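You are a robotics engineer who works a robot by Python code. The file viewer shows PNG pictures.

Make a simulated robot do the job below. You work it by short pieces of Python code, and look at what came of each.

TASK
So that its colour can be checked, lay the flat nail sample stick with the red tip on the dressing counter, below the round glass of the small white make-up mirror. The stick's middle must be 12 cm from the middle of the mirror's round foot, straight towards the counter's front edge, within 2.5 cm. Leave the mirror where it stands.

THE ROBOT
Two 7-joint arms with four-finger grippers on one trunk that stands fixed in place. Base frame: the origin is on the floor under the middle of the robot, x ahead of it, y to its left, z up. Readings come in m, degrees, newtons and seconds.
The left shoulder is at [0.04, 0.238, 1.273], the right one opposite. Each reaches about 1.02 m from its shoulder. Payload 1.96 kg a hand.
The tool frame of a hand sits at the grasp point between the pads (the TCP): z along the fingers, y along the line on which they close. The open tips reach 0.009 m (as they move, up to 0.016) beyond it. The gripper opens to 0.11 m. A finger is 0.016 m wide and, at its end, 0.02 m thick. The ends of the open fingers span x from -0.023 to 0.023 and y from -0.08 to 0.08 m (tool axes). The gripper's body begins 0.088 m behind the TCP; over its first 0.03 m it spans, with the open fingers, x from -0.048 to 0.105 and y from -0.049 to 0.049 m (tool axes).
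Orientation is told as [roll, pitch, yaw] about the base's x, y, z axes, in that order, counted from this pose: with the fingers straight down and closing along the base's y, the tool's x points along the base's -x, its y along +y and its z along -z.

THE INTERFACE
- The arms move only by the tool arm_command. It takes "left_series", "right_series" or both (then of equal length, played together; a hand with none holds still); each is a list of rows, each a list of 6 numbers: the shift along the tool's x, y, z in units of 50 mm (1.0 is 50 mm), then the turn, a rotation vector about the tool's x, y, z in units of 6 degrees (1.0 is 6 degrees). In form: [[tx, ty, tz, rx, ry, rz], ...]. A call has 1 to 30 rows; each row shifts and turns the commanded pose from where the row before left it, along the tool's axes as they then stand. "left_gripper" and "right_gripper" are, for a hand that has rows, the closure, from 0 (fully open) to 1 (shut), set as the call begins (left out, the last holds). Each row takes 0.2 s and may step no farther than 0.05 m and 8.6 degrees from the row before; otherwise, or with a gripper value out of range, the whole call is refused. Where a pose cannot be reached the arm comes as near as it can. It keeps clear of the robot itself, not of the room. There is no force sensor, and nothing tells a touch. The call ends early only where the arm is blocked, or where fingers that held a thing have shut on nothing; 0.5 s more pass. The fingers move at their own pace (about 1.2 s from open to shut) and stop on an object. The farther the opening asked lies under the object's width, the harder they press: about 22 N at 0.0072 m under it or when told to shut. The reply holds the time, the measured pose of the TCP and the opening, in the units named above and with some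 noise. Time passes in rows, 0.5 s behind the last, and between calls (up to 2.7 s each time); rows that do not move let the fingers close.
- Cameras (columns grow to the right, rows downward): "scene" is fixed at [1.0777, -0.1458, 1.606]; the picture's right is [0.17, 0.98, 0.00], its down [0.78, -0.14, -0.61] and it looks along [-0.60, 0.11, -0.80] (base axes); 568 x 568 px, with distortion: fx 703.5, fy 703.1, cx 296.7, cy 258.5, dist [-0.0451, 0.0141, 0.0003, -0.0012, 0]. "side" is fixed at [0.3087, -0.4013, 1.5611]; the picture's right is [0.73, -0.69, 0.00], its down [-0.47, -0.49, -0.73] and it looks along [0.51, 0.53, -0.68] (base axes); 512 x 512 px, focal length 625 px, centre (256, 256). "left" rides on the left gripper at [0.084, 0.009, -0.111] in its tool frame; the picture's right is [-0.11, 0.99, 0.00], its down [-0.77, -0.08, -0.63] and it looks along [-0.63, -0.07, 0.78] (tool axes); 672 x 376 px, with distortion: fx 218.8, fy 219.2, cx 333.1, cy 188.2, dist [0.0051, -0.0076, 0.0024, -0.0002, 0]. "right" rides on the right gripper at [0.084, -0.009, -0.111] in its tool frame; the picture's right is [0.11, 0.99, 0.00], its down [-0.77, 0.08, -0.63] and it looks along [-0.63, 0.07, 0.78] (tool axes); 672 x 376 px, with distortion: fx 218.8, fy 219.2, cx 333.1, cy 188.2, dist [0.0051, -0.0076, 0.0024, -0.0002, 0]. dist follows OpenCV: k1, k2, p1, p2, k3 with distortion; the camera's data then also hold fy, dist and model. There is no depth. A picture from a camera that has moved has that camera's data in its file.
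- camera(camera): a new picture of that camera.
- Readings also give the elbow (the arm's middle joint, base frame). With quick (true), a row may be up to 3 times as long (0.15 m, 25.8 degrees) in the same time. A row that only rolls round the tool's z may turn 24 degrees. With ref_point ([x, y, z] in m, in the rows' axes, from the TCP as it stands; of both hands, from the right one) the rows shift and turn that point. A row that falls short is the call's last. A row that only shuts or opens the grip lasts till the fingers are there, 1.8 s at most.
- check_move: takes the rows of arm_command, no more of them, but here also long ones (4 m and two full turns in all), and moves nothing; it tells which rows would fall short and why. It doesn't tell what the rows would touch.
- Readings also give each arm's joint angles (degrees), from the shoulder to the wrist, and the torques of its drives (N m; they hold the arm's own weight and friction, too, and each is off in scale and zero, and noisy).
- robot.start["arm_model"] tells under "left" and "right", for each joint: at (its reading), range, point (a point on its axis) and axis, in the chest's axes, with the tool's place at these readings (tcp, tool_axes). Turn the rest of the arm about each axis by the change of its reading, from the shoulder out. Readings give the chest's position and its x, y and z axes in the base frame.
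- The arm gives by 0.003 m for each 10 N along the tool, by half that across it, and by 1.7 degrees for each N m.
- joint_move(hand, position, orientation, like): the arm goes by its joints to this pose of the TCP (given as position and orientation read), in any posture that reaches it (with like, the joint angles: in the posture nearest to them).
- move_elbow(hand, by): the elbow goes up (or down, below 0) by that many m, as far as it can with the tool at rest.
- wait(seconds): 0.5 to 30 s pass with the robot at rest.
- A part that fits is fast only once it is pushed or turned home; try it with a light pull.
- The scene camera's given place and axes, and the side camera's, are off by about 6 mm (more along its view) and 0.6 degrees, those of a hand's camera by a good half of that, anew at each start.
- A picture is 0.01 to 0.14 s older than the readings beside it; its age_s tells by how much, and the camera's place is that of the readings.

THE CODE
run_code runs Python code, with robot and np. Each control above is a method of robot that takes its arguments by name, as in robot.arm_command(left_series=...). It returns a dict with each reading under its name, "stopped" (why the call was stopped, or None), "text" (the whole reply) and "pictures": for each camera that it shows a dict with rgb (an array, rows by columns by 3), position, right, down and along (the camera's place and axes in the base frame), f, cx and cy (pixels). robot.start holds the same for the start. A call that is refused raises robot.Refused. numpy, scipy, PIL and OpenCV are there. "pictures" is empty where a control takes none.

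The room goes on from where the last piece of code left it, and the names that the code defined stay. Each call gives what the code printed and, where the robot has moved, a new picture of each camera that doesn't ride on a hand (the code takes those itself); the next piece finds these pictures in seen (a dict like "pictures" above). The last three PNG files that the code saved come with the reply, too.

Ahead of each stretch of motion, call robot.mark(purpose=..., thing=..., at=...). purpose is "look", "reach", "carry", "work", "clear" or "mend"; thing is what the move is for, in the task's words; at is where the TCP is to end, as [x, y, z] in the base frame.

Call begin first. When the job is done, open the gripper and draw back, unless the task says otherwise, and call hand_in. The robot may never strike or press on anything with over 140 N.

Request:
begin()

```text
The code runs in /workdir/runs/start0.
t: 0.0
left_position: [0.4782, 0.2247, 1.1061]
left_orientation: [0.0, 0.0, 0.1]
left_opening: 0.1101
left_joint angles: [97.4, 48.4, -89.5, 123.0, -119.5, 112.9, -142.1]
left_joint torques: [24.11, -0.6, 9.83, -0.9, 0.19, -0.27, 0.03]
left_elbow: [0.3565, 0.5473, 1.3142]
right_position: [0.678, -0.284, 1.0919]
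right_orientation: [0.0, -0.1, 0.0]
right_opening: 0.1101
right_joint angles: [89.8, 38.9, -82.4, 81.6, 129.8, -120.3, 83.7]
right_joint torques: [30.83, 0.93, 10.93, 0.83, -0.23, 0.05, 0.31]
right_elbow: [0.4057, -0.4913, 1.2768]
chest position: [0.0008, 0.0003, 1.2726]
chest axes: [[1.0, 0.0, 0.0], [0.0, 1.0, 0.0], [0.0, 0.0, 1.0]]
at 0 s; pictures: scene, side
```

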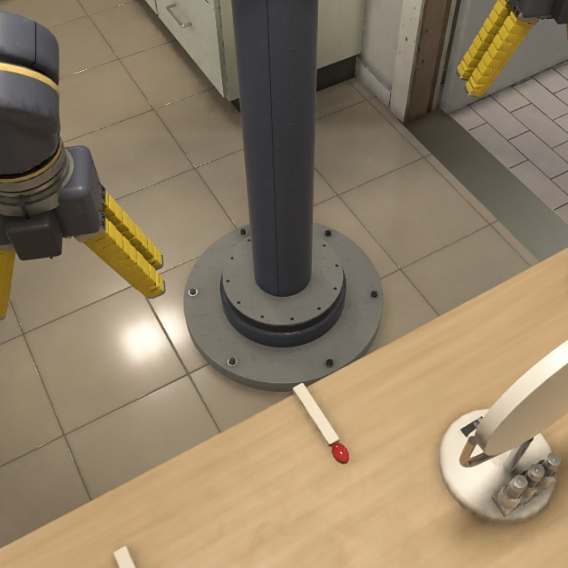

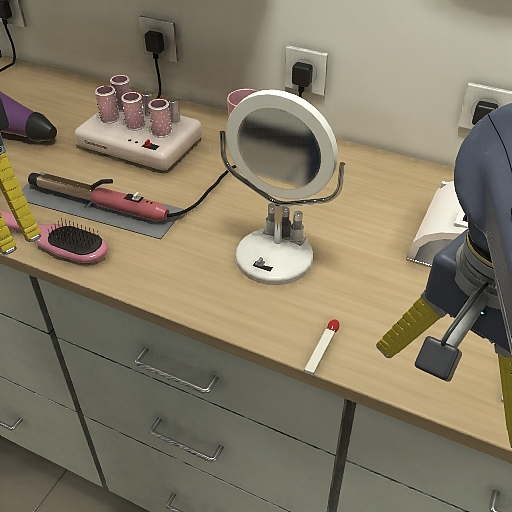

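```python
import cv2, json
from PIL import Image
S=robot.start
print(S.keys())
for k,p in S['pictures'].items():
    print(k,{a:b for a,b in p.items() if a!='rgb'})
def save(p,name,crop=None,scale=1):
    im=Image.fromarray(np.asarray(p['rgb']).astype(np.uint8))
    if crop: im=im.crop(crop)
    if scale!=1: im=im.resize((int(im.width*scale),int(im.height*scale)),Image.LANCZOS)
    im.save(name)
L=robot.camera(camera='left'); R=robot.camera(camera='right')
print(R['text'])
pl=L['pictures']['left']; pr=R['pictures']['right']
print({a:b for a,b in pr.items() if a!='rgb'})
save(pl,'l.png',scale=2); save(pr,'r.png',scale=2)
save(S['pictures']['side'],'side.png',scale=2)
print(S['arm_model'])
```

```text
dict_keys(['stopped', 'text', 't', 'left_position', 'left_orientation', 'left_opening', 'left_joint angles', 'left_joint torques', 'left_elbow', 'right_position', 'right_orientation', 'right_opening', 'right_joint angles', 'right_joint torques', 'right_elbow', 'chest position', 'chest axes', 'pictures', 'arm_model'])
scene {'position': array([ 1.0777, -0.1458,  1.606 ]), 'right': array([0.1742, 0.9847, 0.    ]), 'down': array([ 0.7833, -0.1386, -0.606 ]), 'along': array([-0.5968,  0.1056, -0.7954]), 'f': 703.5, 'cx': 296.7, 'cy': 258.5, 'fy': 703.1, 'dist': array([-0.0451,  0.0141,  0.0003, -0.0012,  0.    ]), 'model': 'radial', 'age_s': 0.05}
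right {'position': array([ 0.5948, -0.2941,  1.2007]), 'right': array([-0.1069,  0.9943,  0.0011]), 'down': array([0.7722, 0.0823, 0.63  ]), 'along': array([ 0.6263,  0.0682, -0.7765]), 'f': 218.8, 'cx': 333.1, 'cy': 188.2, 'fy': 219.2, 'dist': array([ 0.0051, -0.0076,  0.0024, -0.0002,  0.    ]), 'model': 'radial', 'age_s': 0.04}
left {'position': array([0.3929, 0.2334, 1.2157]), 'right': array([ 0.1044,  0.9946, -0.0012]), 'down': array([ 0.773 , -0.0804,  0.6293]), 'along': array([ 0.6257, -0.0667, -0.7772]), 'f': 218.8, 'cx': 333.1, 'cy': 188.2, 'fy': 219.2, 'dist': array([ 0.0051, -0.0076,  0.0024, -0.0002,  0.    ]), 'model': 'radial', 'age_s': 0.038}
side {'position': array([ 0.3087, -0.4013,  1.5611]), 'right': array([ 0.7261, -0.6876,  0.    ]), 'down': array([-0.4667, -0.4928, -0.7344]), 'along': array([ 0.505 ,  0.5332, -0.6787]), 'f': 625.2, 'cx': 256.0, 'cy': 256.0, 'age_s': 0.095}
taken
{'position': array([ 0.5948, -0.2941,  1.2007]), 'right': array([-0.1069,  0.9943,  0.0011]), 'down': array([0.7722, 0.0823, 0.63  ]), 'along': array([ 0.6263,  0.0682, -0.7765]), 'f': 218.8, 'cx': 333.1, 'cy': 188.2, 'fy': 219.2, 'dist': array([ 0.0051, -0.0076,  0.0024, -0.0002,  0.    ]), 'model': 'radial', 'age_s': 0.04}
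{'left': {'at': [97.43, 48.44, -89.48, 122.98, -119.51, 112.86, -142.14], 'range': [[-66.0, 170.0], [-23.0, 147.0], [-147.0, 147.0], [2.0, 144.0], [-164.0, 164.0], [-164.0, 164.0], [-172.0, 172.0]], 'point': [[0.04, 0.1611, 0.0], [0.04, 0.2383, 0.0], [0.1273, 0.3376, 0.0114], [0.3556, 0.5475, 0.0414], [0.4162, 0.4503, 0.0503], [0.4776, 0.2252, 0.0601], [0.4776, 0.2252, 0.0051]], 'axis': [[0.0, -1.0, 0.0], [-0.1292, 0.0, 0.9916], [-0.6579, -0.7482, -0.0857], [0.136, -0.006, -0.9907], [-0.2632, 0.9638, -0.042], [0.5302, 0.6854, 0.4991], [0.0006, 0.001, 1.0]], 'slides': [False, False, False, False, False, False, False], 'tcp': [0.4775, 0.225, -0.1677], 'tool_axes': [[-1.0, -0.0024, 0.0006], [-0.0024, 1.0, -0.001], [-0.0006, -0.001, -1.0]]}, 'right': {'at': [89.83, 38.9, -82.41, 81.62, 129.83, -120.3, 83.74], 'range': [[-66.0, 170.0], [-23.0, 147.0], [-147.0, 147.0], [2.0, 144.0], [-164.0, 164.0], [-164.0, 164.0], [-172.0, 172.0]], 'point': [[0.04, -0.1611, 0.0], [0.04, -0.2383, 0.0], [0.1433, -0.3217, -0.0003], [0.405, -0.4907, 0.0033], [0.5077, -0.4411, 0.0167], [0.6781, -0.2842, 0.0467], [0.6781, -0.2842, -0.0083]], 'axis': [[0.0, -1.0, 0.0], [-0.003, 0.0, -1.0], [0.7783, -0.6279, -0.0023], [-0.08, -0.1028, 0.9915], [0.7296, 0.6717, 0.1285], [0.8609, -0.0949, -0.4998], [0.0005, 0.0001, -1.0]], 'slides': [False, False, False, False, False, False, False], 'tcp': [0.6782, -0.2842, -0.1811], 'tool_axes': [[-1.0, 0.0006, -0.0005], [0.0006, 1.0, 0.0001], [0.0005, 0.0001, -1.0]]}}
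at 0 s; pictures: l.png, r.png, side.png
```

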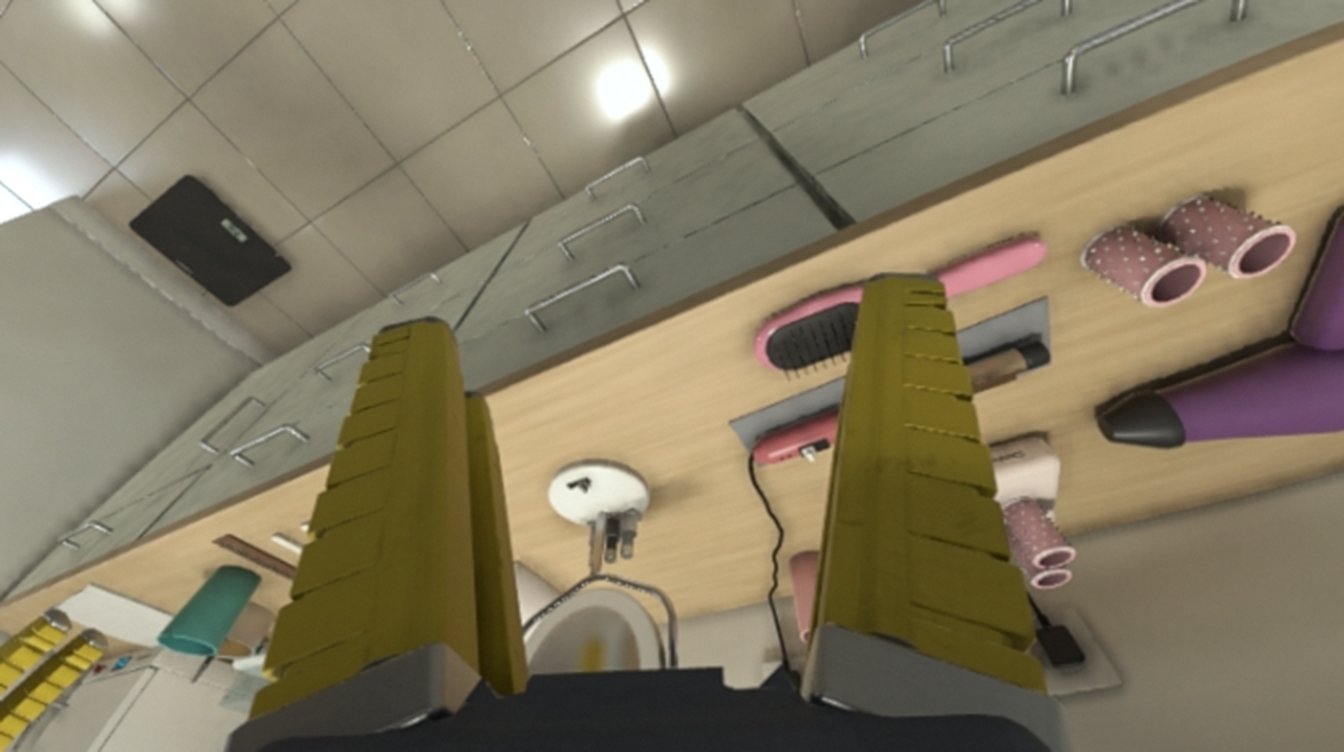

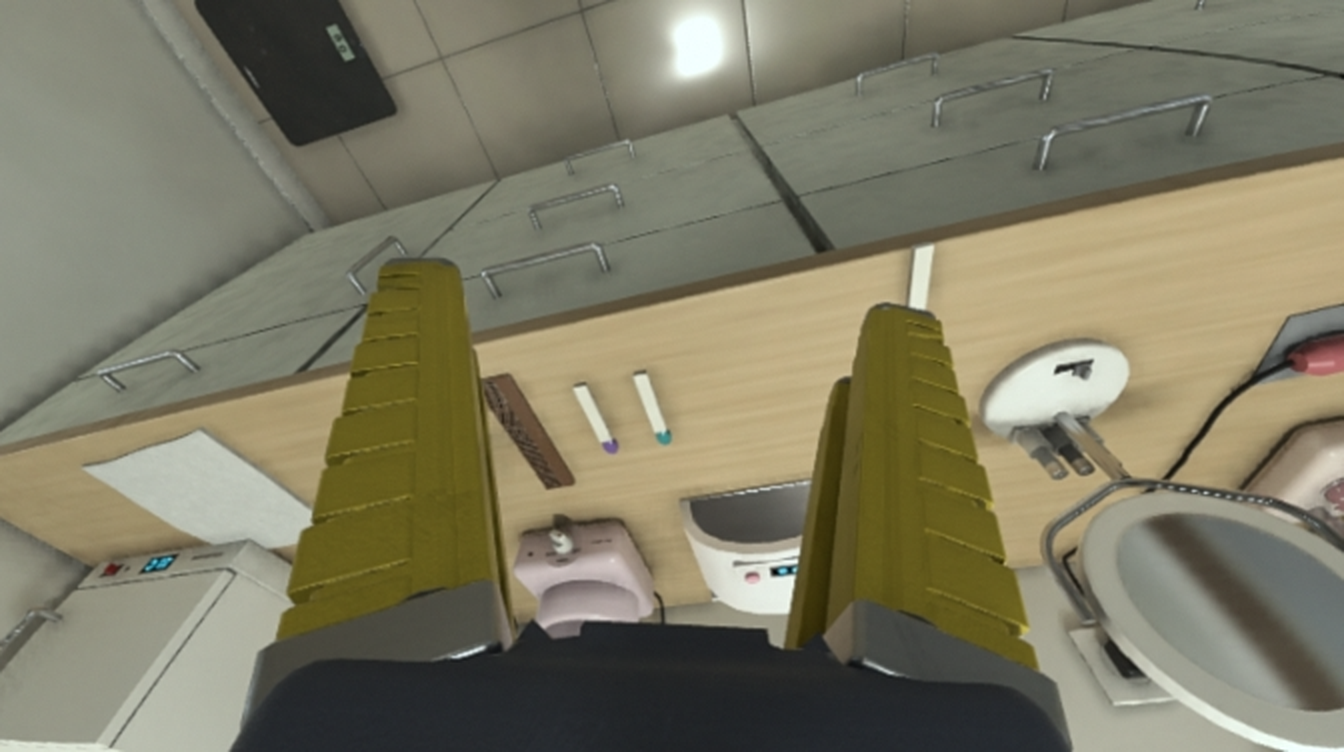

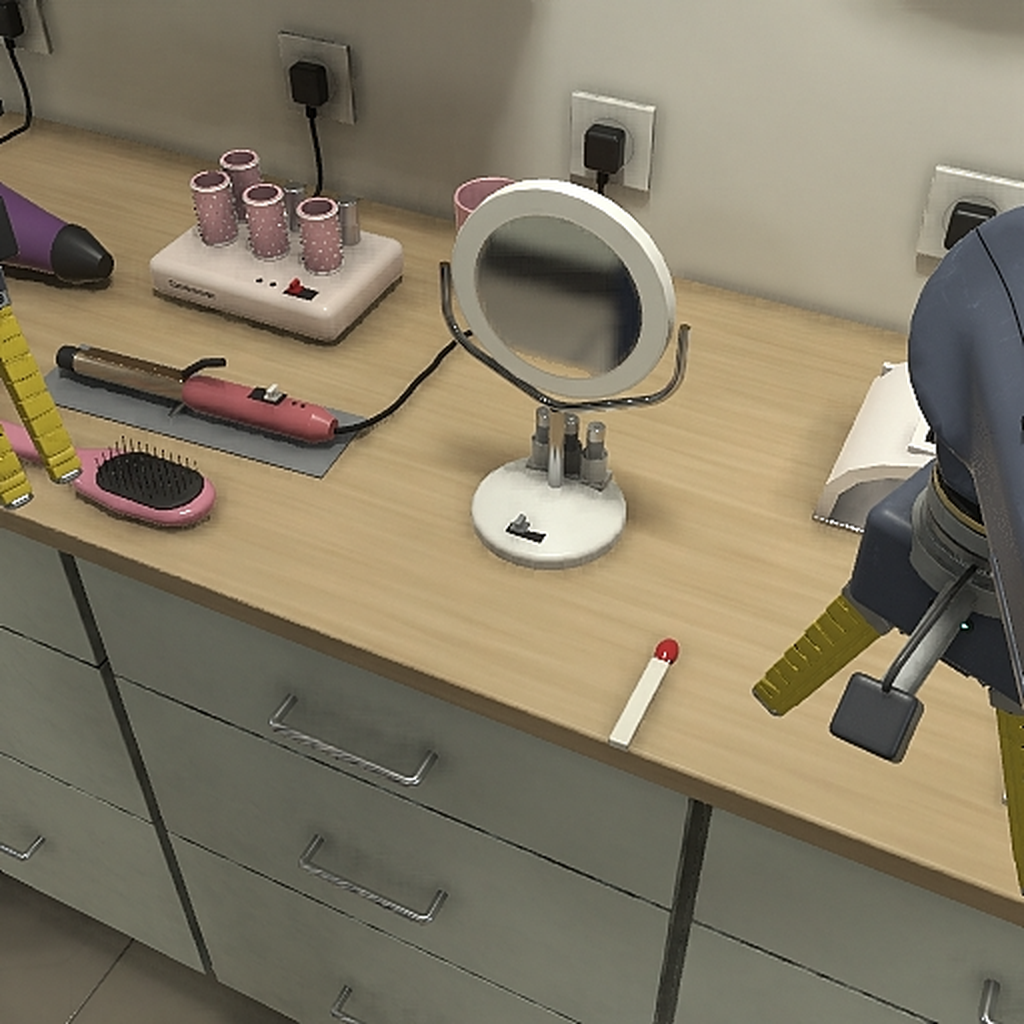

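```python
ps=S['pictures']['scene']; pd=S['pictures']['side']
save(ps,'a.png',crop=(270,360,390,480),scale=8)
save(pd,'b.png',crop=(280,300,370,390),scale=10)
save(ps,'c.png',crop=(408,380,568,540),scale=6)
```

```text
at 0 s; pictures: a.png, b.png, c.png
```

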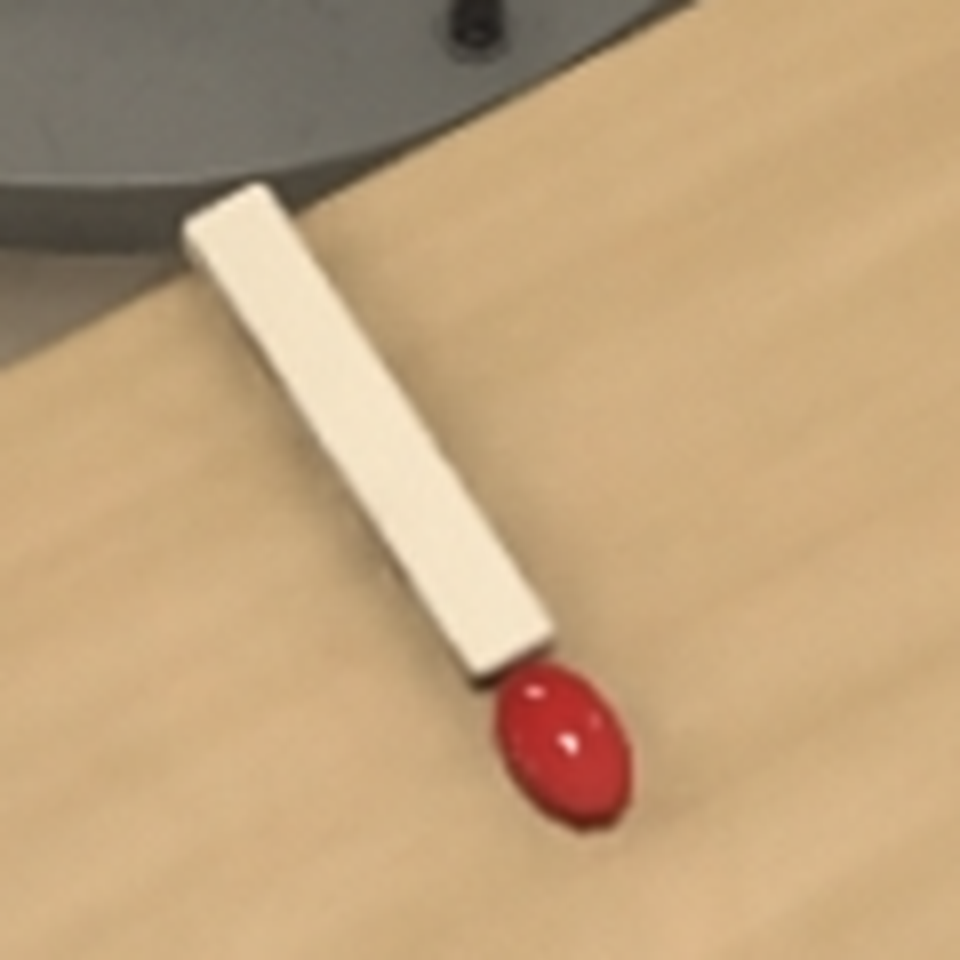

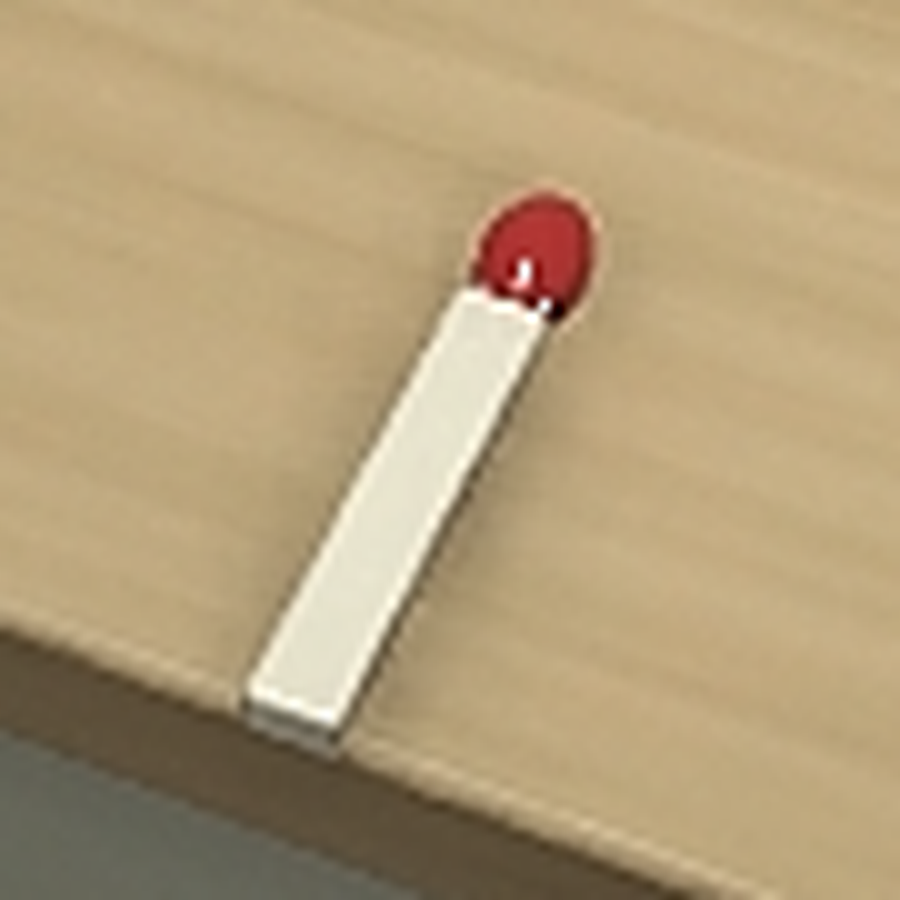

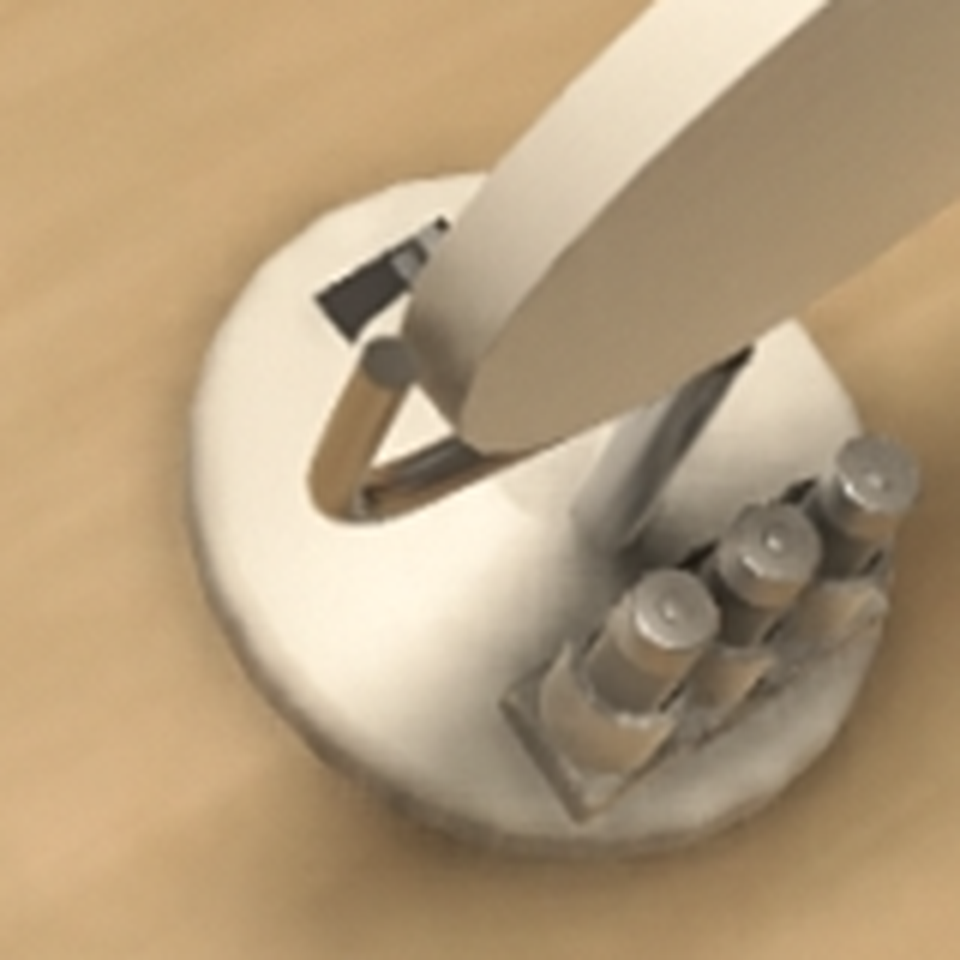

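```python
def K(p): return np.array([[p['f'],0,p['cx']],[0,p.get('fy',p['f']),p['cy']],[0,0,1.]])
def D(p): return np.array(p.get('dist',np.zeros(5)),float)
def Rm(p): return np.array([p['right'],p['down'],p['along']]).T
def ray(p,uv):
    x=cv2.undistortPoints(np.array([[uv]],float),K(p),D(p))[0,0]
    d=Rm(p)@np.array([x[0],x[1],1]); return np.array(p['position']),d/np.linalg.norm(d)
def proj(p,X):
    Xc=(np.atleast_2d(X)-p['position'])@Rm(p)
    return cv2.projectPoints(Xc,np.zeros(3),np.zeros(3),K(p),D(p))[0][:,0]
def tri(obs):
    A=np.zeros((3,3));b=np.zeros(3);rs=[]
    for p,uv in obs:
        o,d=ray(p,uv);M=np.eye(3)-np.outer(d,d);A+=M;b+=M@o;rs.append((o,M))
    X=np.linalg.solve(A,b);return X,[round(float(np.linalg.norm(M@(X-o))),4) for o,M in rs]
def onz(p,uv,z):
    o,d=ray(p,uv);return o+d*(z-o[2])/d[2]
def cr(x0,y0,s): return lambda u,v:(x0+u/s-.5,y0+v/s-.5)
A=cr(270,360,8);B=cr(280,300,10)
np.set_printoptions(precision=4,suppress=True)
for n,a,b in [('end right',A(182,228),B(336,724)),('end left',A(262,180),B(246,694)),('top right',A(477,677),B(549,315)),('top left',A(556,631),B(462,288)),('red',A(564,742),B(535,258))]:
    print(n,tri([(ps,a),(pd,b)]))
save(pd,'a.png',crop=(225,190,325,290),scale=10)
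save(pr,'b.png',crop=(430,100,590,260),scale=6)
save(pl,'c.png',crop=(255,210,345,300),scale=10)
```

```text
end right (array([ 0.7142, -0.0856,  0.8798]), [0.0012, 0.0012])
end left (array([ 0.709 , -0.0735,  0.8799]), [0.0007, 0.0007])
top right (array([ 0.788 , -0.0581,  0.8807]), [0.0009, 0.0009])
top left (array([ 0.7832, -0.046 ,  0.8802]), [0.001, 0.001])
red (array([ 0.7975, -0.0477,  0.8767]), [0.001, 0.001])
at 0 s; pictures: a.png, b.png, c.png
```

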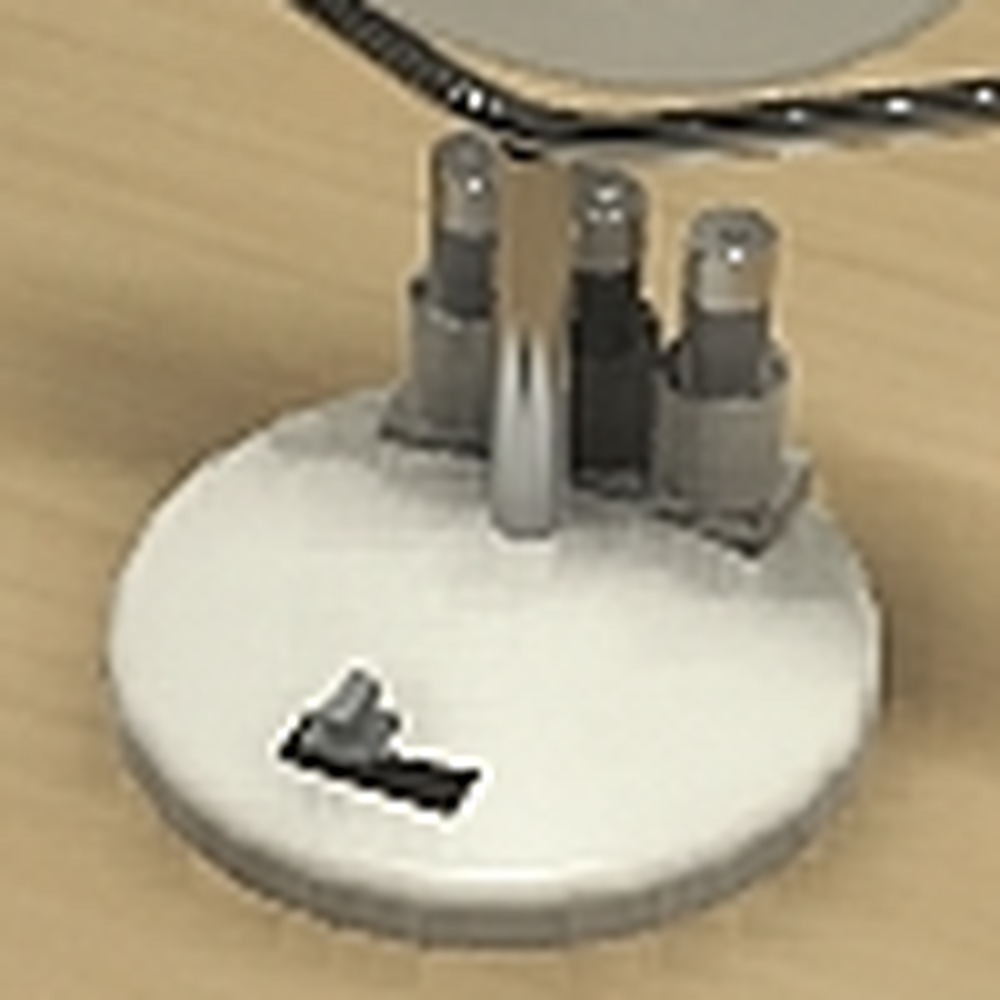

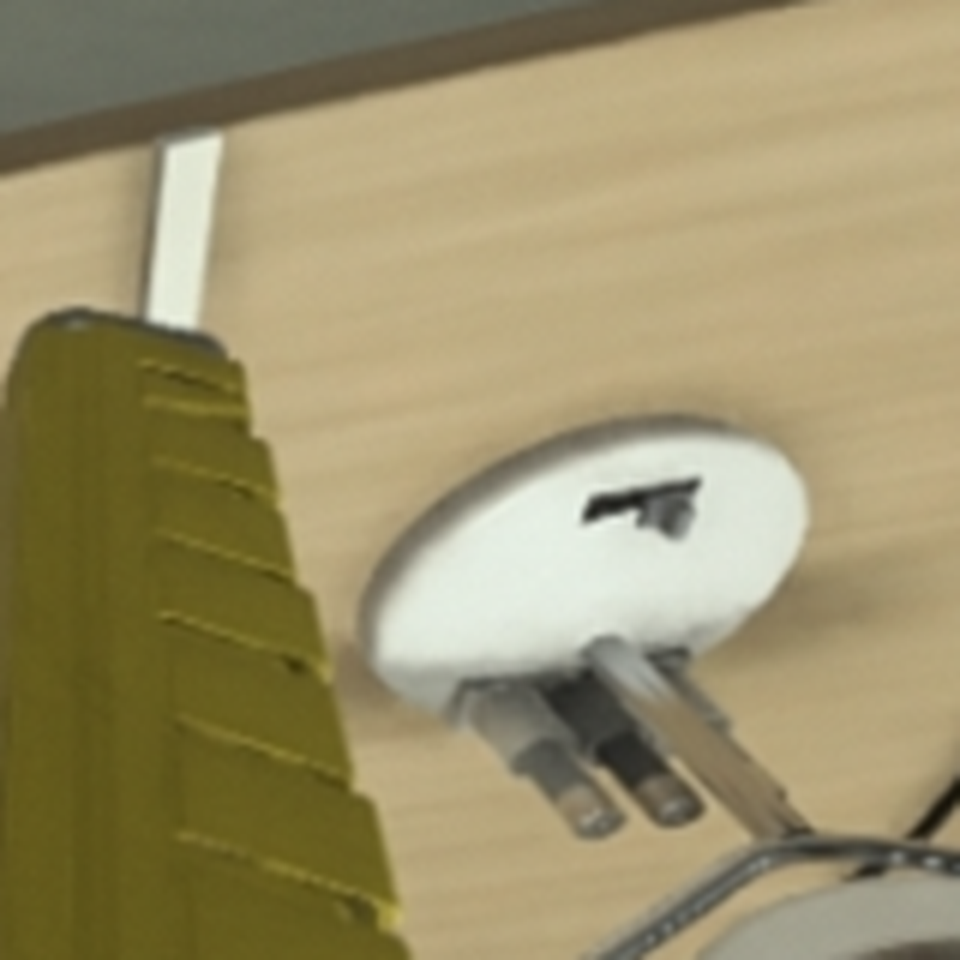

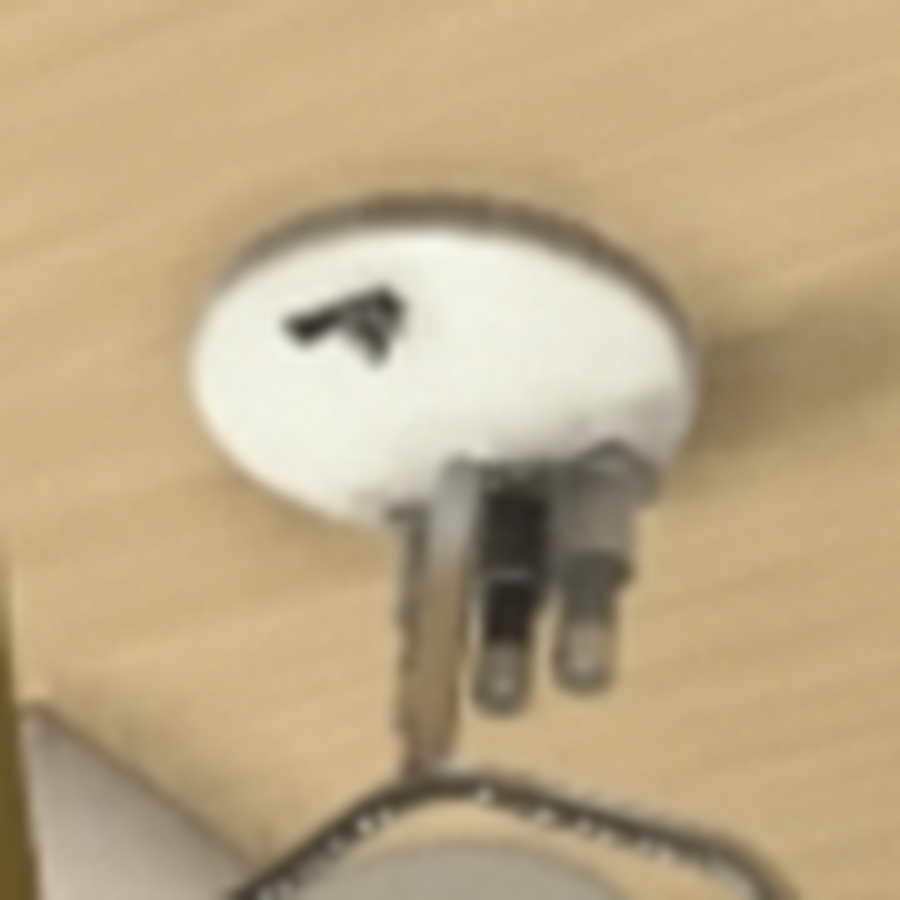

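```python
from scipy.optimize import least_squares
from scipy.ndimage import map_coordinates, gaussian_filter
Cs=cr(408,380,6);Cd=cr(225,190,10);Cr=cr(430,100,6);Cl=cr(255,210,10)
print('stick end L',tri([(ps,A(262,180)),(pd,B(246,694)),(pr,Cr(223,133))]))
print('stick end R',tri([(ps,A(182,228)),(pd,B(336,724)),(pr,Cr(165,146))]))
print('slot front right',tri([(ps,Cs(314,297)),(pd,Cd(452,814)),(pr,Cr(590,496)),(pl,Cl(280,322))]))
print('slot back right',tri([(ps,Cs(352,342)),(pd,Cd(482,768)),(pr,Cr(583,523)),(pl,Cl(300,345))]))
print('slot front left',tri([(ps,Cs(442,215)),(pd,Cd(277,755)),(pr,Cr(702,477)),(pl,Cl(388,283))]))
def circ(P):
    f=lambda x:np.hypot(P[:,0]-x[0],P[:,1]-x[1])-x[2]
    r=least_squares(f,[*P[:,:2].mean(0),.05]);return r.x,np.abs(r.fun).max()
for z in (0.875,0.885,0.89):
    print(z)
    print(' side top',circ(np.array([onz(pd,Cd(*u),z) for u in [(108,640),(140,540),(220,455),(330,402),(850,550),(878,630),(850,735),(760,825),(640,882),(500,905),(350,885),(220,815),(135,730)]])))
    print(' side bot',circ(np.array([onz(pd,Cd(*u),z) for u in [(115,720),(170,815),(260,885),(380,935),(500,948),(640,928),(760,870),(840,790),(878,700)]])))
    print(' scene',circ(np.array([onz(ps,Cs(*u),z) for u in [(470,173),(370,195),(270,255),(205,360),(192,470),(225,590),(310,715),(430,800),(580,840),(720,820),(830,740),(880,630),(850,400),(800,325)]])))
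# edge
def edge(p,a,b,n=40,w=5,sign=1):
    im=np.asarray(p['rgb']).astype(float);g=gaussian_filter(im[...,0],0.7)
    a=np.array(a,float);b=np.array(b,float);t=(b-a)/np.linalg.norm(b-a);nn=np.array([-t[1],t[0]]);out=[]
    for s in np.linspace(0,1,n):
        c=a+(b-a)*s;k=np.arange(-w,w+.01,.1);P=c+k[:,None]*nn
        v=map_coordinates(g,[P[:,1],P[:,0]],order=3,mode='nearest');i=np.argmax(sign*np.gradient(v));out.append(P[i])
    return np.array(out)
E={}
E['s']=np.vstack([edge(ps,(5,545),(280,401),20),edge(ps,(320,380),(562,251),20)])
E['d']=np.vstack([edge(pd,(22,261),(295,367),20,4,-1),edge(pd,(325,378),(505,446),15,4,-1)])
E['r']=np.vstack([edge(pr,(5,226),(168,190),15,4),edge(pr,(245,172),(445,127),20,4),edge(pr,(475,120),(665,78),20,4)])
E['l']=np.vstack([edge(pl,(250,195),(660,22),30,4),edge(pl,(20,296),(155,236),10,4)])
cams={'s':ps,'d':pd,'r':pr,'l':pl}
for k in E:
    P=np.array([onz(cams[k],u,0.875) for u in E[k]])
    c=np.polyfit(P[:,1],P[:,0],1);print(k,c,np.degrees(np.arctan(-c[0])),np.std(P[:,0]-np.polyval(c,P[:,1])),P[:,1].min(),P[:,1].max())
save(pd,'a.png',crop=(205,75,365,235),scale=6)
save(pr,'b.png',crop=(502,216,672,376),scale=6)
save(ps,'c.png',scale=2)
```

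```text
stick end L (array([ 0.7071, -0.0737,  0.8768]), [0.0005, 0.0035, 0.0036])
stick end R (array([ 0.7124, -0.086 ,  0.8763]), [0.0007, 0.004, 0.004])
slot front right (array([0.7966, 0.0784, 0.8945]), [0.0064, 0.0044, 0.0052, 0.0068])
slot back right (array([0.806 , 0.0817, 0.8952]), [0.0069, 0.0045, 0.0051, 0.0074])
slot front left (array([0.7859, 0.1063, 0.8946]), [0.0062, 0.0043, 0.0048, 0.0066])
0.875
 side top (array([0.8459, 0.1241, 0.0624]), np.float64(0.0010251728566745832))
 side bot (array([0.8384, 0.1164, 0.0614]), np.float64(0.0007371576030051202))
 scene (array([0.8376, 0.1166, 0.0622]), np.float64(0.0005235850718732227))
0.885
 side top (array([0.8381, 0.1164, 0.0615]), np.float64(0.0010102308244500438))
 side bot (array([0.8307, 0.1088, 0.0605]), np.float64(0.0007264134317411311))
 scene (array([0.8409, 0.113 , 0.0614]), np.float64(0.0005164224853210844))
0.89
 side top (array([0.8342, 0.1126, 0.061 ]), np.float64(0.0010027598082371497))
 side bot (array([0.8269, 0.105 , 0.0601]), np.float64(0.0007210413458713996))
 scene (array([0.8425, 0.1112, 0.0609]), np.float64(0.0005128411920449841))
s [-0.3693  0.6877] 20.270514331233674 0.0001801763813394558 -0.40071124958500737 0.3001537764283868
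d [-0.375   0.6813] 20.556165307424656 0.00034899572160676073 -0.3188855465590541 0.38483528826864144
r [-0.3686  0.6751] 20.236053300964436 0.0002123039699779737 -1.0022228064996346 0.18047079666249266
l [-0.3709  0.6784] 20.348953306359885 0.0002271342553462142 -0.9231921409816046 0.6540288540894592
at 0 s; pictures: a.png, b.png, c.png
```

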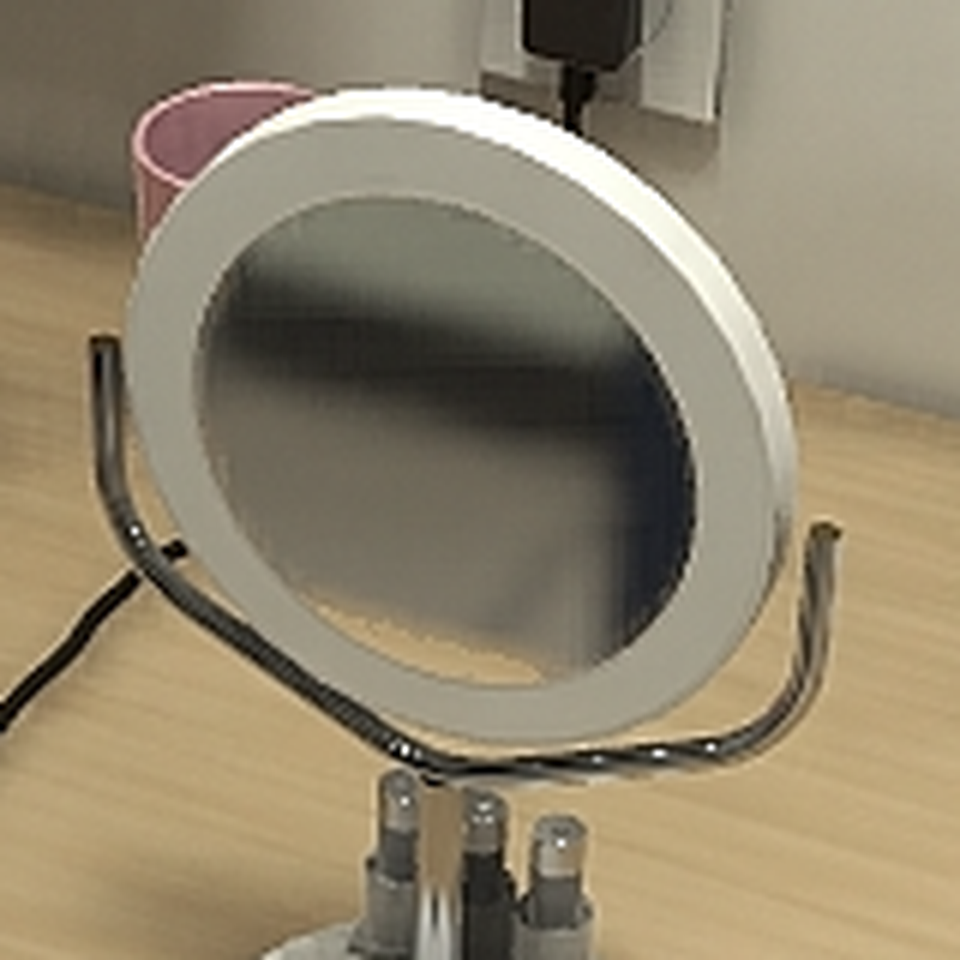

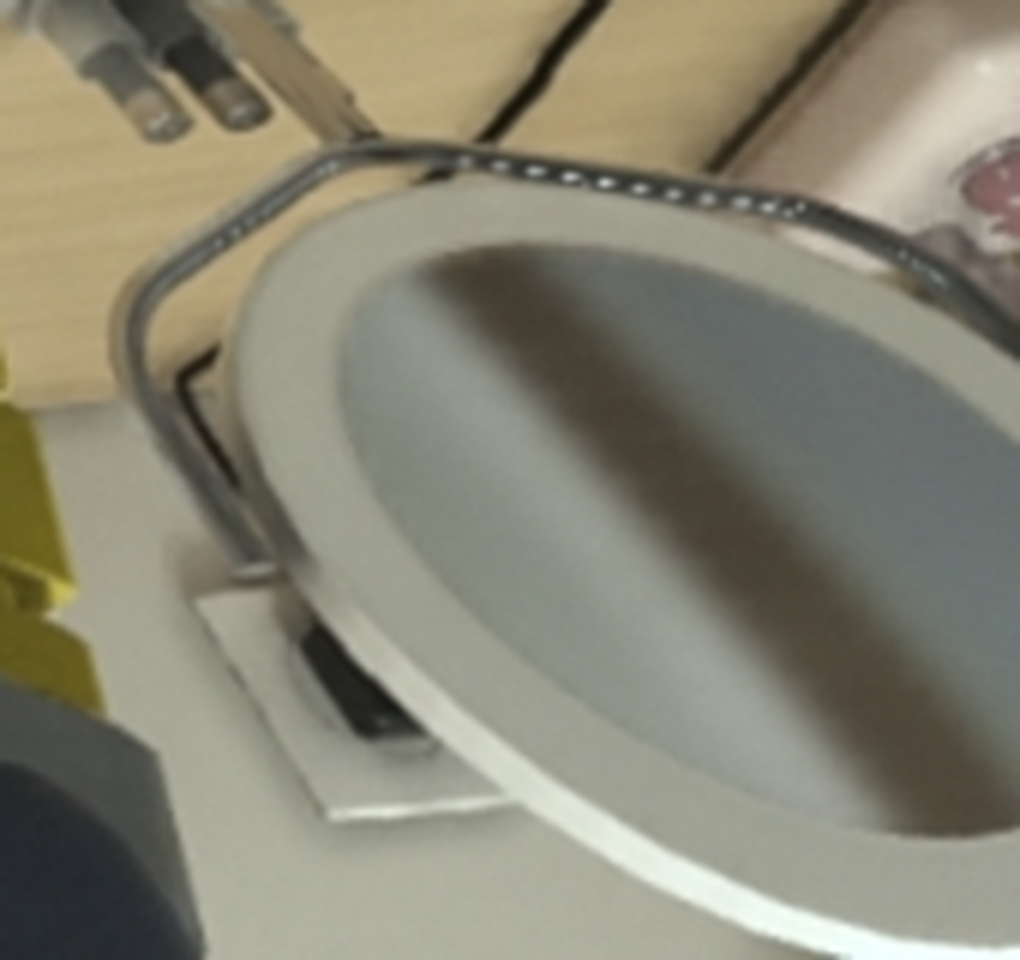

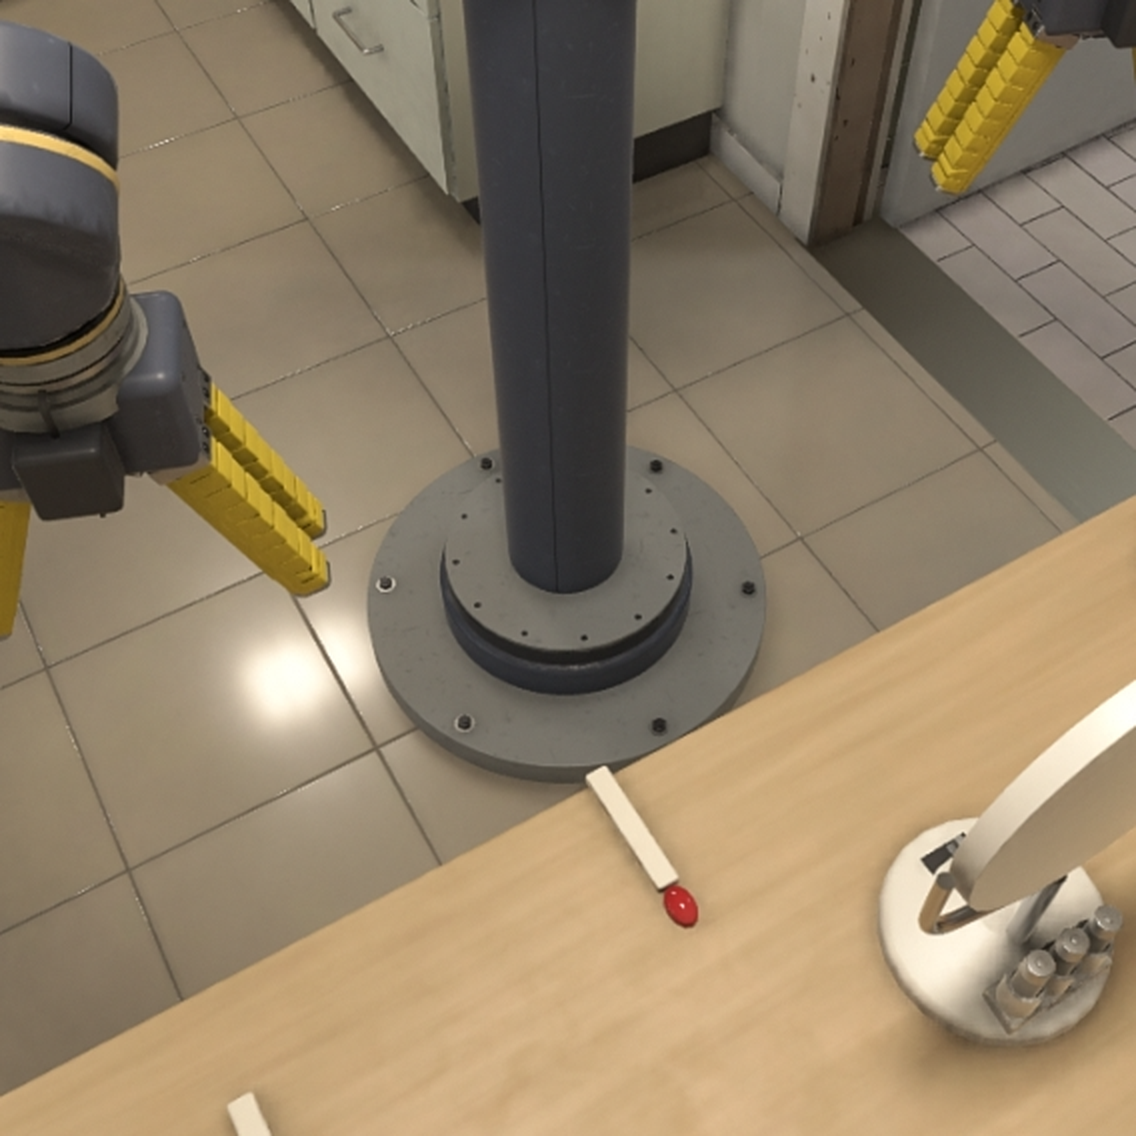

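```python
from scipy.spatial.transform import Rotation as Rot
Md=cr(205,75,6);Mr=cr(502,216,6);H=cr(0,0,2)
pts={
 'endL':{'s':A(262,180),'d':B(246,694),'r':Cr(223,133)},
 'endR':{'s':A(182,228),'d':B(336,724),'r':Cr(165,146)},
 'topR':{'s':A(477,677),'d':B(549,315)},
 'topL':{'s':A(556,631),'d':B(462,288)},
 'sfr':{'s':Cs(314,297),'d':Cd(452,814),'r':Cr(590,496),'l':Cl(280,322)},
 'sbr':{'s':Cs(352,342),'d':Cd(482,768),'r':Cr(583,523),'l':Cl(300,345)},
 'sfl':{'s':Cs(442,215),'d':Cd(277,755),'r':Cr(702,477),'l':Cl(388,283)},
 'k1':{'s':Cs(674,610),'d':Cd(735,235),'r':Cr(598,822)},
 'k2':{'s':Cs(776,542),'d':Cd(605,190),'r':Cr(678,810),'l':Cl(500,695)},
 'k3':{'s':Cs(878,475),'d':Cd(470,160),'l':Cl(585,672)},
 'yokeR':{'s':Cs(387,361),'d':Md(825,531),'r':Mr(254,572)},
}
def adj(p,x):
    q=dict(p);Rr=Rot.from_rotvec(x[3:]).as_matrix()
    R0=Rm(p);R1=R0@Rr
    q['position']=p['position']+R0@x[:3];q['right'],q['down'],q['along']=R1.T;return q
def bundle(cams,grp,pts,E,extra=None):
    gs=sorted(set(grp.values()));names=list(pts)
    X0=[tri([(cams[k],u) for k,u in pts[n].items()])[0] for n in names]
    x0=np.r_[np.zeros(6*len(gs)),0.355,0.638,0.875,np.ravel(X0)]
    def unpack(x):
        C={k:adj(cams[k],x[6*gs.index(grp[k]):6*gs.index(grp[k])+6]) for k in cams}
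        e=x[6*len(gs):6*len(gs)+3];X=dict(zip(names,x[6*len(gs)+3:].reshape(-1,3)));return C,e,X
    def f(x):
        C,e,X=unpack(x);r=[]
        for i,g in enumerate(gs):
            s=1 if g in 'sd' else .55
            r+=list(x[6*i:6*i+6]/(s*np.array([.0035,.0035,.006,.006,.006,.006])))
        for n in names:
            for k,u in pts[n].items(): r+=list((proj(C[k],X[n])[0]-u)/.6)
        nn=np.array([np.cos(e[0]),np.sin(e[0]),0]);t=np.array([-nn[1],nn[0],0]);P0=nn*e[1]+[0,0,e[2]]
        for k in E:
            m=np.cross(t,P0-C[k]['position']);m/=np.linalg.norm(m)
            for u in E[k][::6]: r.append(ray(C[k],u)[1]@m*C[k]['f']/.8)
        if extra: r+=extra(C,e,X)
        return np.array(r)
    r=least_squares(f,x0,x_scale=.01);cov=np.linalg.inv(r.jac.T@r.jac);sd=np.sqrt(np.diag(cov))
    C,e,X=unpack(r.x)
    print('cost',r.cost,len(r.fun));print(dict(zip(gs,r.x[:6*len(gs)].reshape(-1,6))));print('edge',np.degrees(e[0]),e[1:],sd[6*len(gs):6*len(gs)+3])
    for i,n in enumerate(names):print(n,X[n],sd[6*len(gs)+3+3*i:6*len(gs)+6+3*i])
    return C,e,X
C,e,X=bundle(cams,{k:k for k in cams},pts,E)
nn=np.array([np.cos(e[0]),np.sin(e[0]),0]);tt=np.array([-nn[1],nn[0],0])
zc=e[2]
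fb=[(115,720),(170,815),(260,885),(380,935),(500,948),(640,928),(760,870),(840,790),(878,700)]
print(circ(np.array([onz(C['d'],Cd(*u),zc) for u in fb])))
fs=[(470,173),(370,195),(270,255),(205,360),(192,470),(225,590),(310,715),(430,800),(580,840),(720,820),(830,740),(880,630),(850,400),(800,325)]
print(circ(np.array([onz(C['s'],Cs(*u),zc+.01) for u in fs])))
# ring's front face
ring={'d':[Md(*u) for u in [(370,116),(240,150),(150,255),(125,380),(160,520),(260,650),(400,725),(540,742),(680,695),(765,570),(772,450),(720,320),(620,205),(500,138)]],
      'r':[Mr(*u) for u in [(242,380),(270,270),(380,200),(520,180),(760,232),(940,310),(280,510),(380,650),(540,790),(720,895),(950,945)]]}
def fr(x):
    n=np.array([np.cos(x[3])*np.cos(x[4]),np.sin(x[3])*np.cos(x[4]),np.sin(x[4])]);r=[]
    for k in ring:
        for u in ring[k]:
            o,d=ray(C[k],u);P=o+d*((x[:3]-o)@n)/(d@n);r.append(np.linalg.norm(P-x[:3])-x[5])
    return r
r=least_squares(fr,[.85,.12,1.1,.35,0,.09]);print(r.x,np.degrees(r.x[3:5]),np.abs(r.fun).max());ringx=r.x
```

```text
cost 8.407432980164469 124
{'d': array([ 0.0017,  0.0006,  0.0021, -0.0045,  0.002 ,  0.0045]), 'l': array([ 0.001 , -0.001 ,  0.0013,  0.0017,  0.0017, -0.0001]), 'r': array([ 0.0002,  0.0013, -0.0015, -0.0042,  0.0003, -0.0002]), 's': array([-0.0036, -0.0013,  0.0026,  0.0076, -0.0052,  0.0018])}
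edge 20.346393698300968 [0.6339 0.8774] [0.0023 0.0023 0.0031]
endL [ 0.7026 -0.0812  0.8868] [0.0022 0.0018 0.0031]
endR [ 0.7078 -0.0933  0.8864] [0.0022 0.0018 0.0031]
topR [ 0.781  -0.066   0.8865] [0.0024 0.0018 0.003 ]
topL [ 0.7763 -0.0541  0.886 ] [0.0024 0.0018 0.003 ]
sfr [0.7932 0.0749 0.8962] [0.0024 0.002  0.0028]
sbr [0.8027 0.0786 0.8968] [0.0024 0.002  0.0028]
sfl [0.7824 0.1026 0.8966] [0.0023 0.002  0.0028]
k1 [0.8758 0.0981 0.9489] [0.0025 0.002  0.0026]
k2 [0.8682 0.1184 0.9493] [0.0025 0.002  0.0026]
k3 [0.8603 0.1393 0.9485] [0.0025 0.0021 0.0026]
yokeR [0.8762 0.0238 1.0787] [0.0024 0.0017 0.0021]
(array([0.8341, 0.1068, 0.0608]), np.float64(0.0006661673501899834))
(array([0.832 , 0.1058, 0.0612]), np.float64(0.0005733132731758905))
[ 0.8382  0.107   1.0789  0.4016 -0.0363  0.0805] [23.0126 -2.0817] 0.0028185119697119454
at 0 s; pictures: none, as the robot has not moved
```

```python
R0=np.diag([-1.,1,-1])
def Rof(o): return Rot.from_euler('xyz',o,degrees=True).as_matrix()@R0
def rows_for(p,Rc,poses):
    rows=[];p=np.array(p,float)
    for q,Rq in poses:
        rows.append(list(np.r_[Rc.T@(q-p)/.05,np.degrees(Rot.from_matrix(Rc.T@Rq).as_rotvec())/6].astype(float)));p=np.array(q);Rc=Rq
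    return [[float(v) for v in r] for r in rows]
def bez(ctrl,Ra,Rb,n):
    from math import comb
    ctrl=np.array(ctrl,float);m=len(ctrl)-1;rv=Rot.from_matrix(Ra.T@Rb).as_rotvec();out=[]
    for i in range(1,n+1):
        s=.5-.5*np.cos(np.pi*i/n)
        out.append((sum(comb(m,k)*s**k*(1-s)**(m-k)*ctrl[k] for k in range(m+1)),Ra@Rot.from_rotvec(rv*s).as_matrix()))
    return out
wc=np.mean([X[k] for k in ('endL','endR','topL','topR')],0);ax=X['topL']+X['topR']-X['endL']-X['endR'];ax[2]=0;ax/=np.linalg.norm(ax)
yaw=np.degrees(np.arctan2(ax[1],ax[0]));print(wc,yaw)
tip=onz(C['s'],A(606,822),0.883);print(tip,(tip-wc)@ax)
foot=np.array([.833,.1063,.88]);goal=foot-.12*nn;print(goal)
p0=np.array(S['right_position']);Ra=Rof(S['right_orientation']);Rg=Rof([0,0,yaw])
g=wc+.006*ax;hov=np.r_[g[:2],.955]
chk=rows_for(p0,Ra,[(hov,Rg),(np.r_[g[:2],.895],Rg),(np.r_[g[:2],.935],Rg),(np.r_[goal[:2],.935],Rg),(np.r_[goal[:2],.895],Rg),(np.r_[goal[:2]-.05*nn[:2],1.0],Rg)])
print(robot.check_move(right_series=chk)['text'])
```

```text
[ 0.7419 -0.0737  0.8864] 20.351031733371347
[ 0.8025 -0.0526  0.883 ] 0.06407275052412818
[0.7205 0.0646 0.88  ]
every row is in reach
at 0 s; pictures: scene, side
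```

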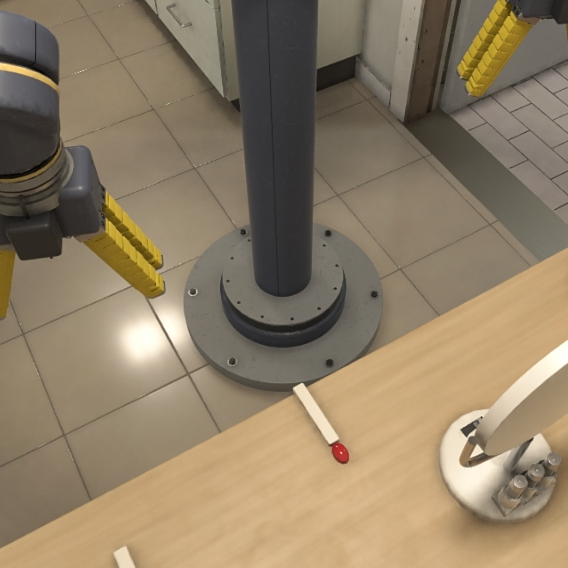

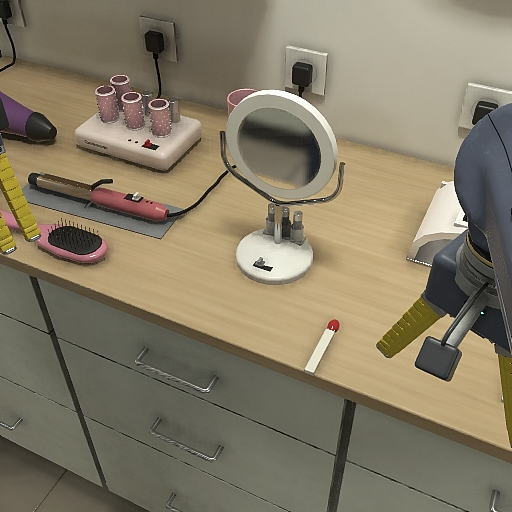

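```python
hov=np.r_[g[:2],.94]
robot.mark(purpose='reach',thing='flat nail sample stick with the red tip',at=[float(g[0]),float(g[1]),0.896])
path=bez([p0,np.r_[g[:2],1.04],hov],Ra,Rg,13)
rows=rows_for(p0,Ra,path);print(np.linalg.norm(np.array(rows)[:,:3],axis=1).max())
r1=robot.arm_command(right_series=rows,right_gripper=0.66)
cp,cR=path[-1]
print(r1['text'],cp)
pr2=robot.camera(camera='right')['pictures']['right'];save(pr2,'r.png',scale=2)
```

```text
0.750241608206253
t: 3.0
left_position: [0.4781, 0.2247, 1.1061]
left_orientation: [0.0, 0.0, 0.1]
left_opening: 0.1101
left_joint angles: [97.4, 48.4, -89.5, 123.0, -119.5, 112.9, -142.1]
left_joint torques: [23.85, -0.2, 9.69, -1.16, 0.22, -0.29, 0.02]
left_elbow: [0.3565, 0.5473, 1.3142]
right_position: [0.7462, -0.0729, 0.9398]
right_orientation: [-0.1, 0.1, 20.3]
right_opening: 0.0387
right_joint angles: [77.0, 9.5, -78.6, 53.0, 109.3, -108.9, 57.0]
right_joint torques: [35.39, 0.33, 8.0, 3.31, -0.3, 0.12, 0.37]
right_elbow: [0.4746, -0.2812, 1.1809]
right joints allow a turn about the tool's z of: [120.0, -230.0]
chest position: [0.0008, 0.0003, 1.2726]
chest axes: [[1.0, 0.0, 0.0], [0.0, 1.0, 0.0], [0.0, 0.0, 1.0]] [ 0.7476 -0.0716  0.94  ]
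at 3 s; pictures: scene, side, r.png
```

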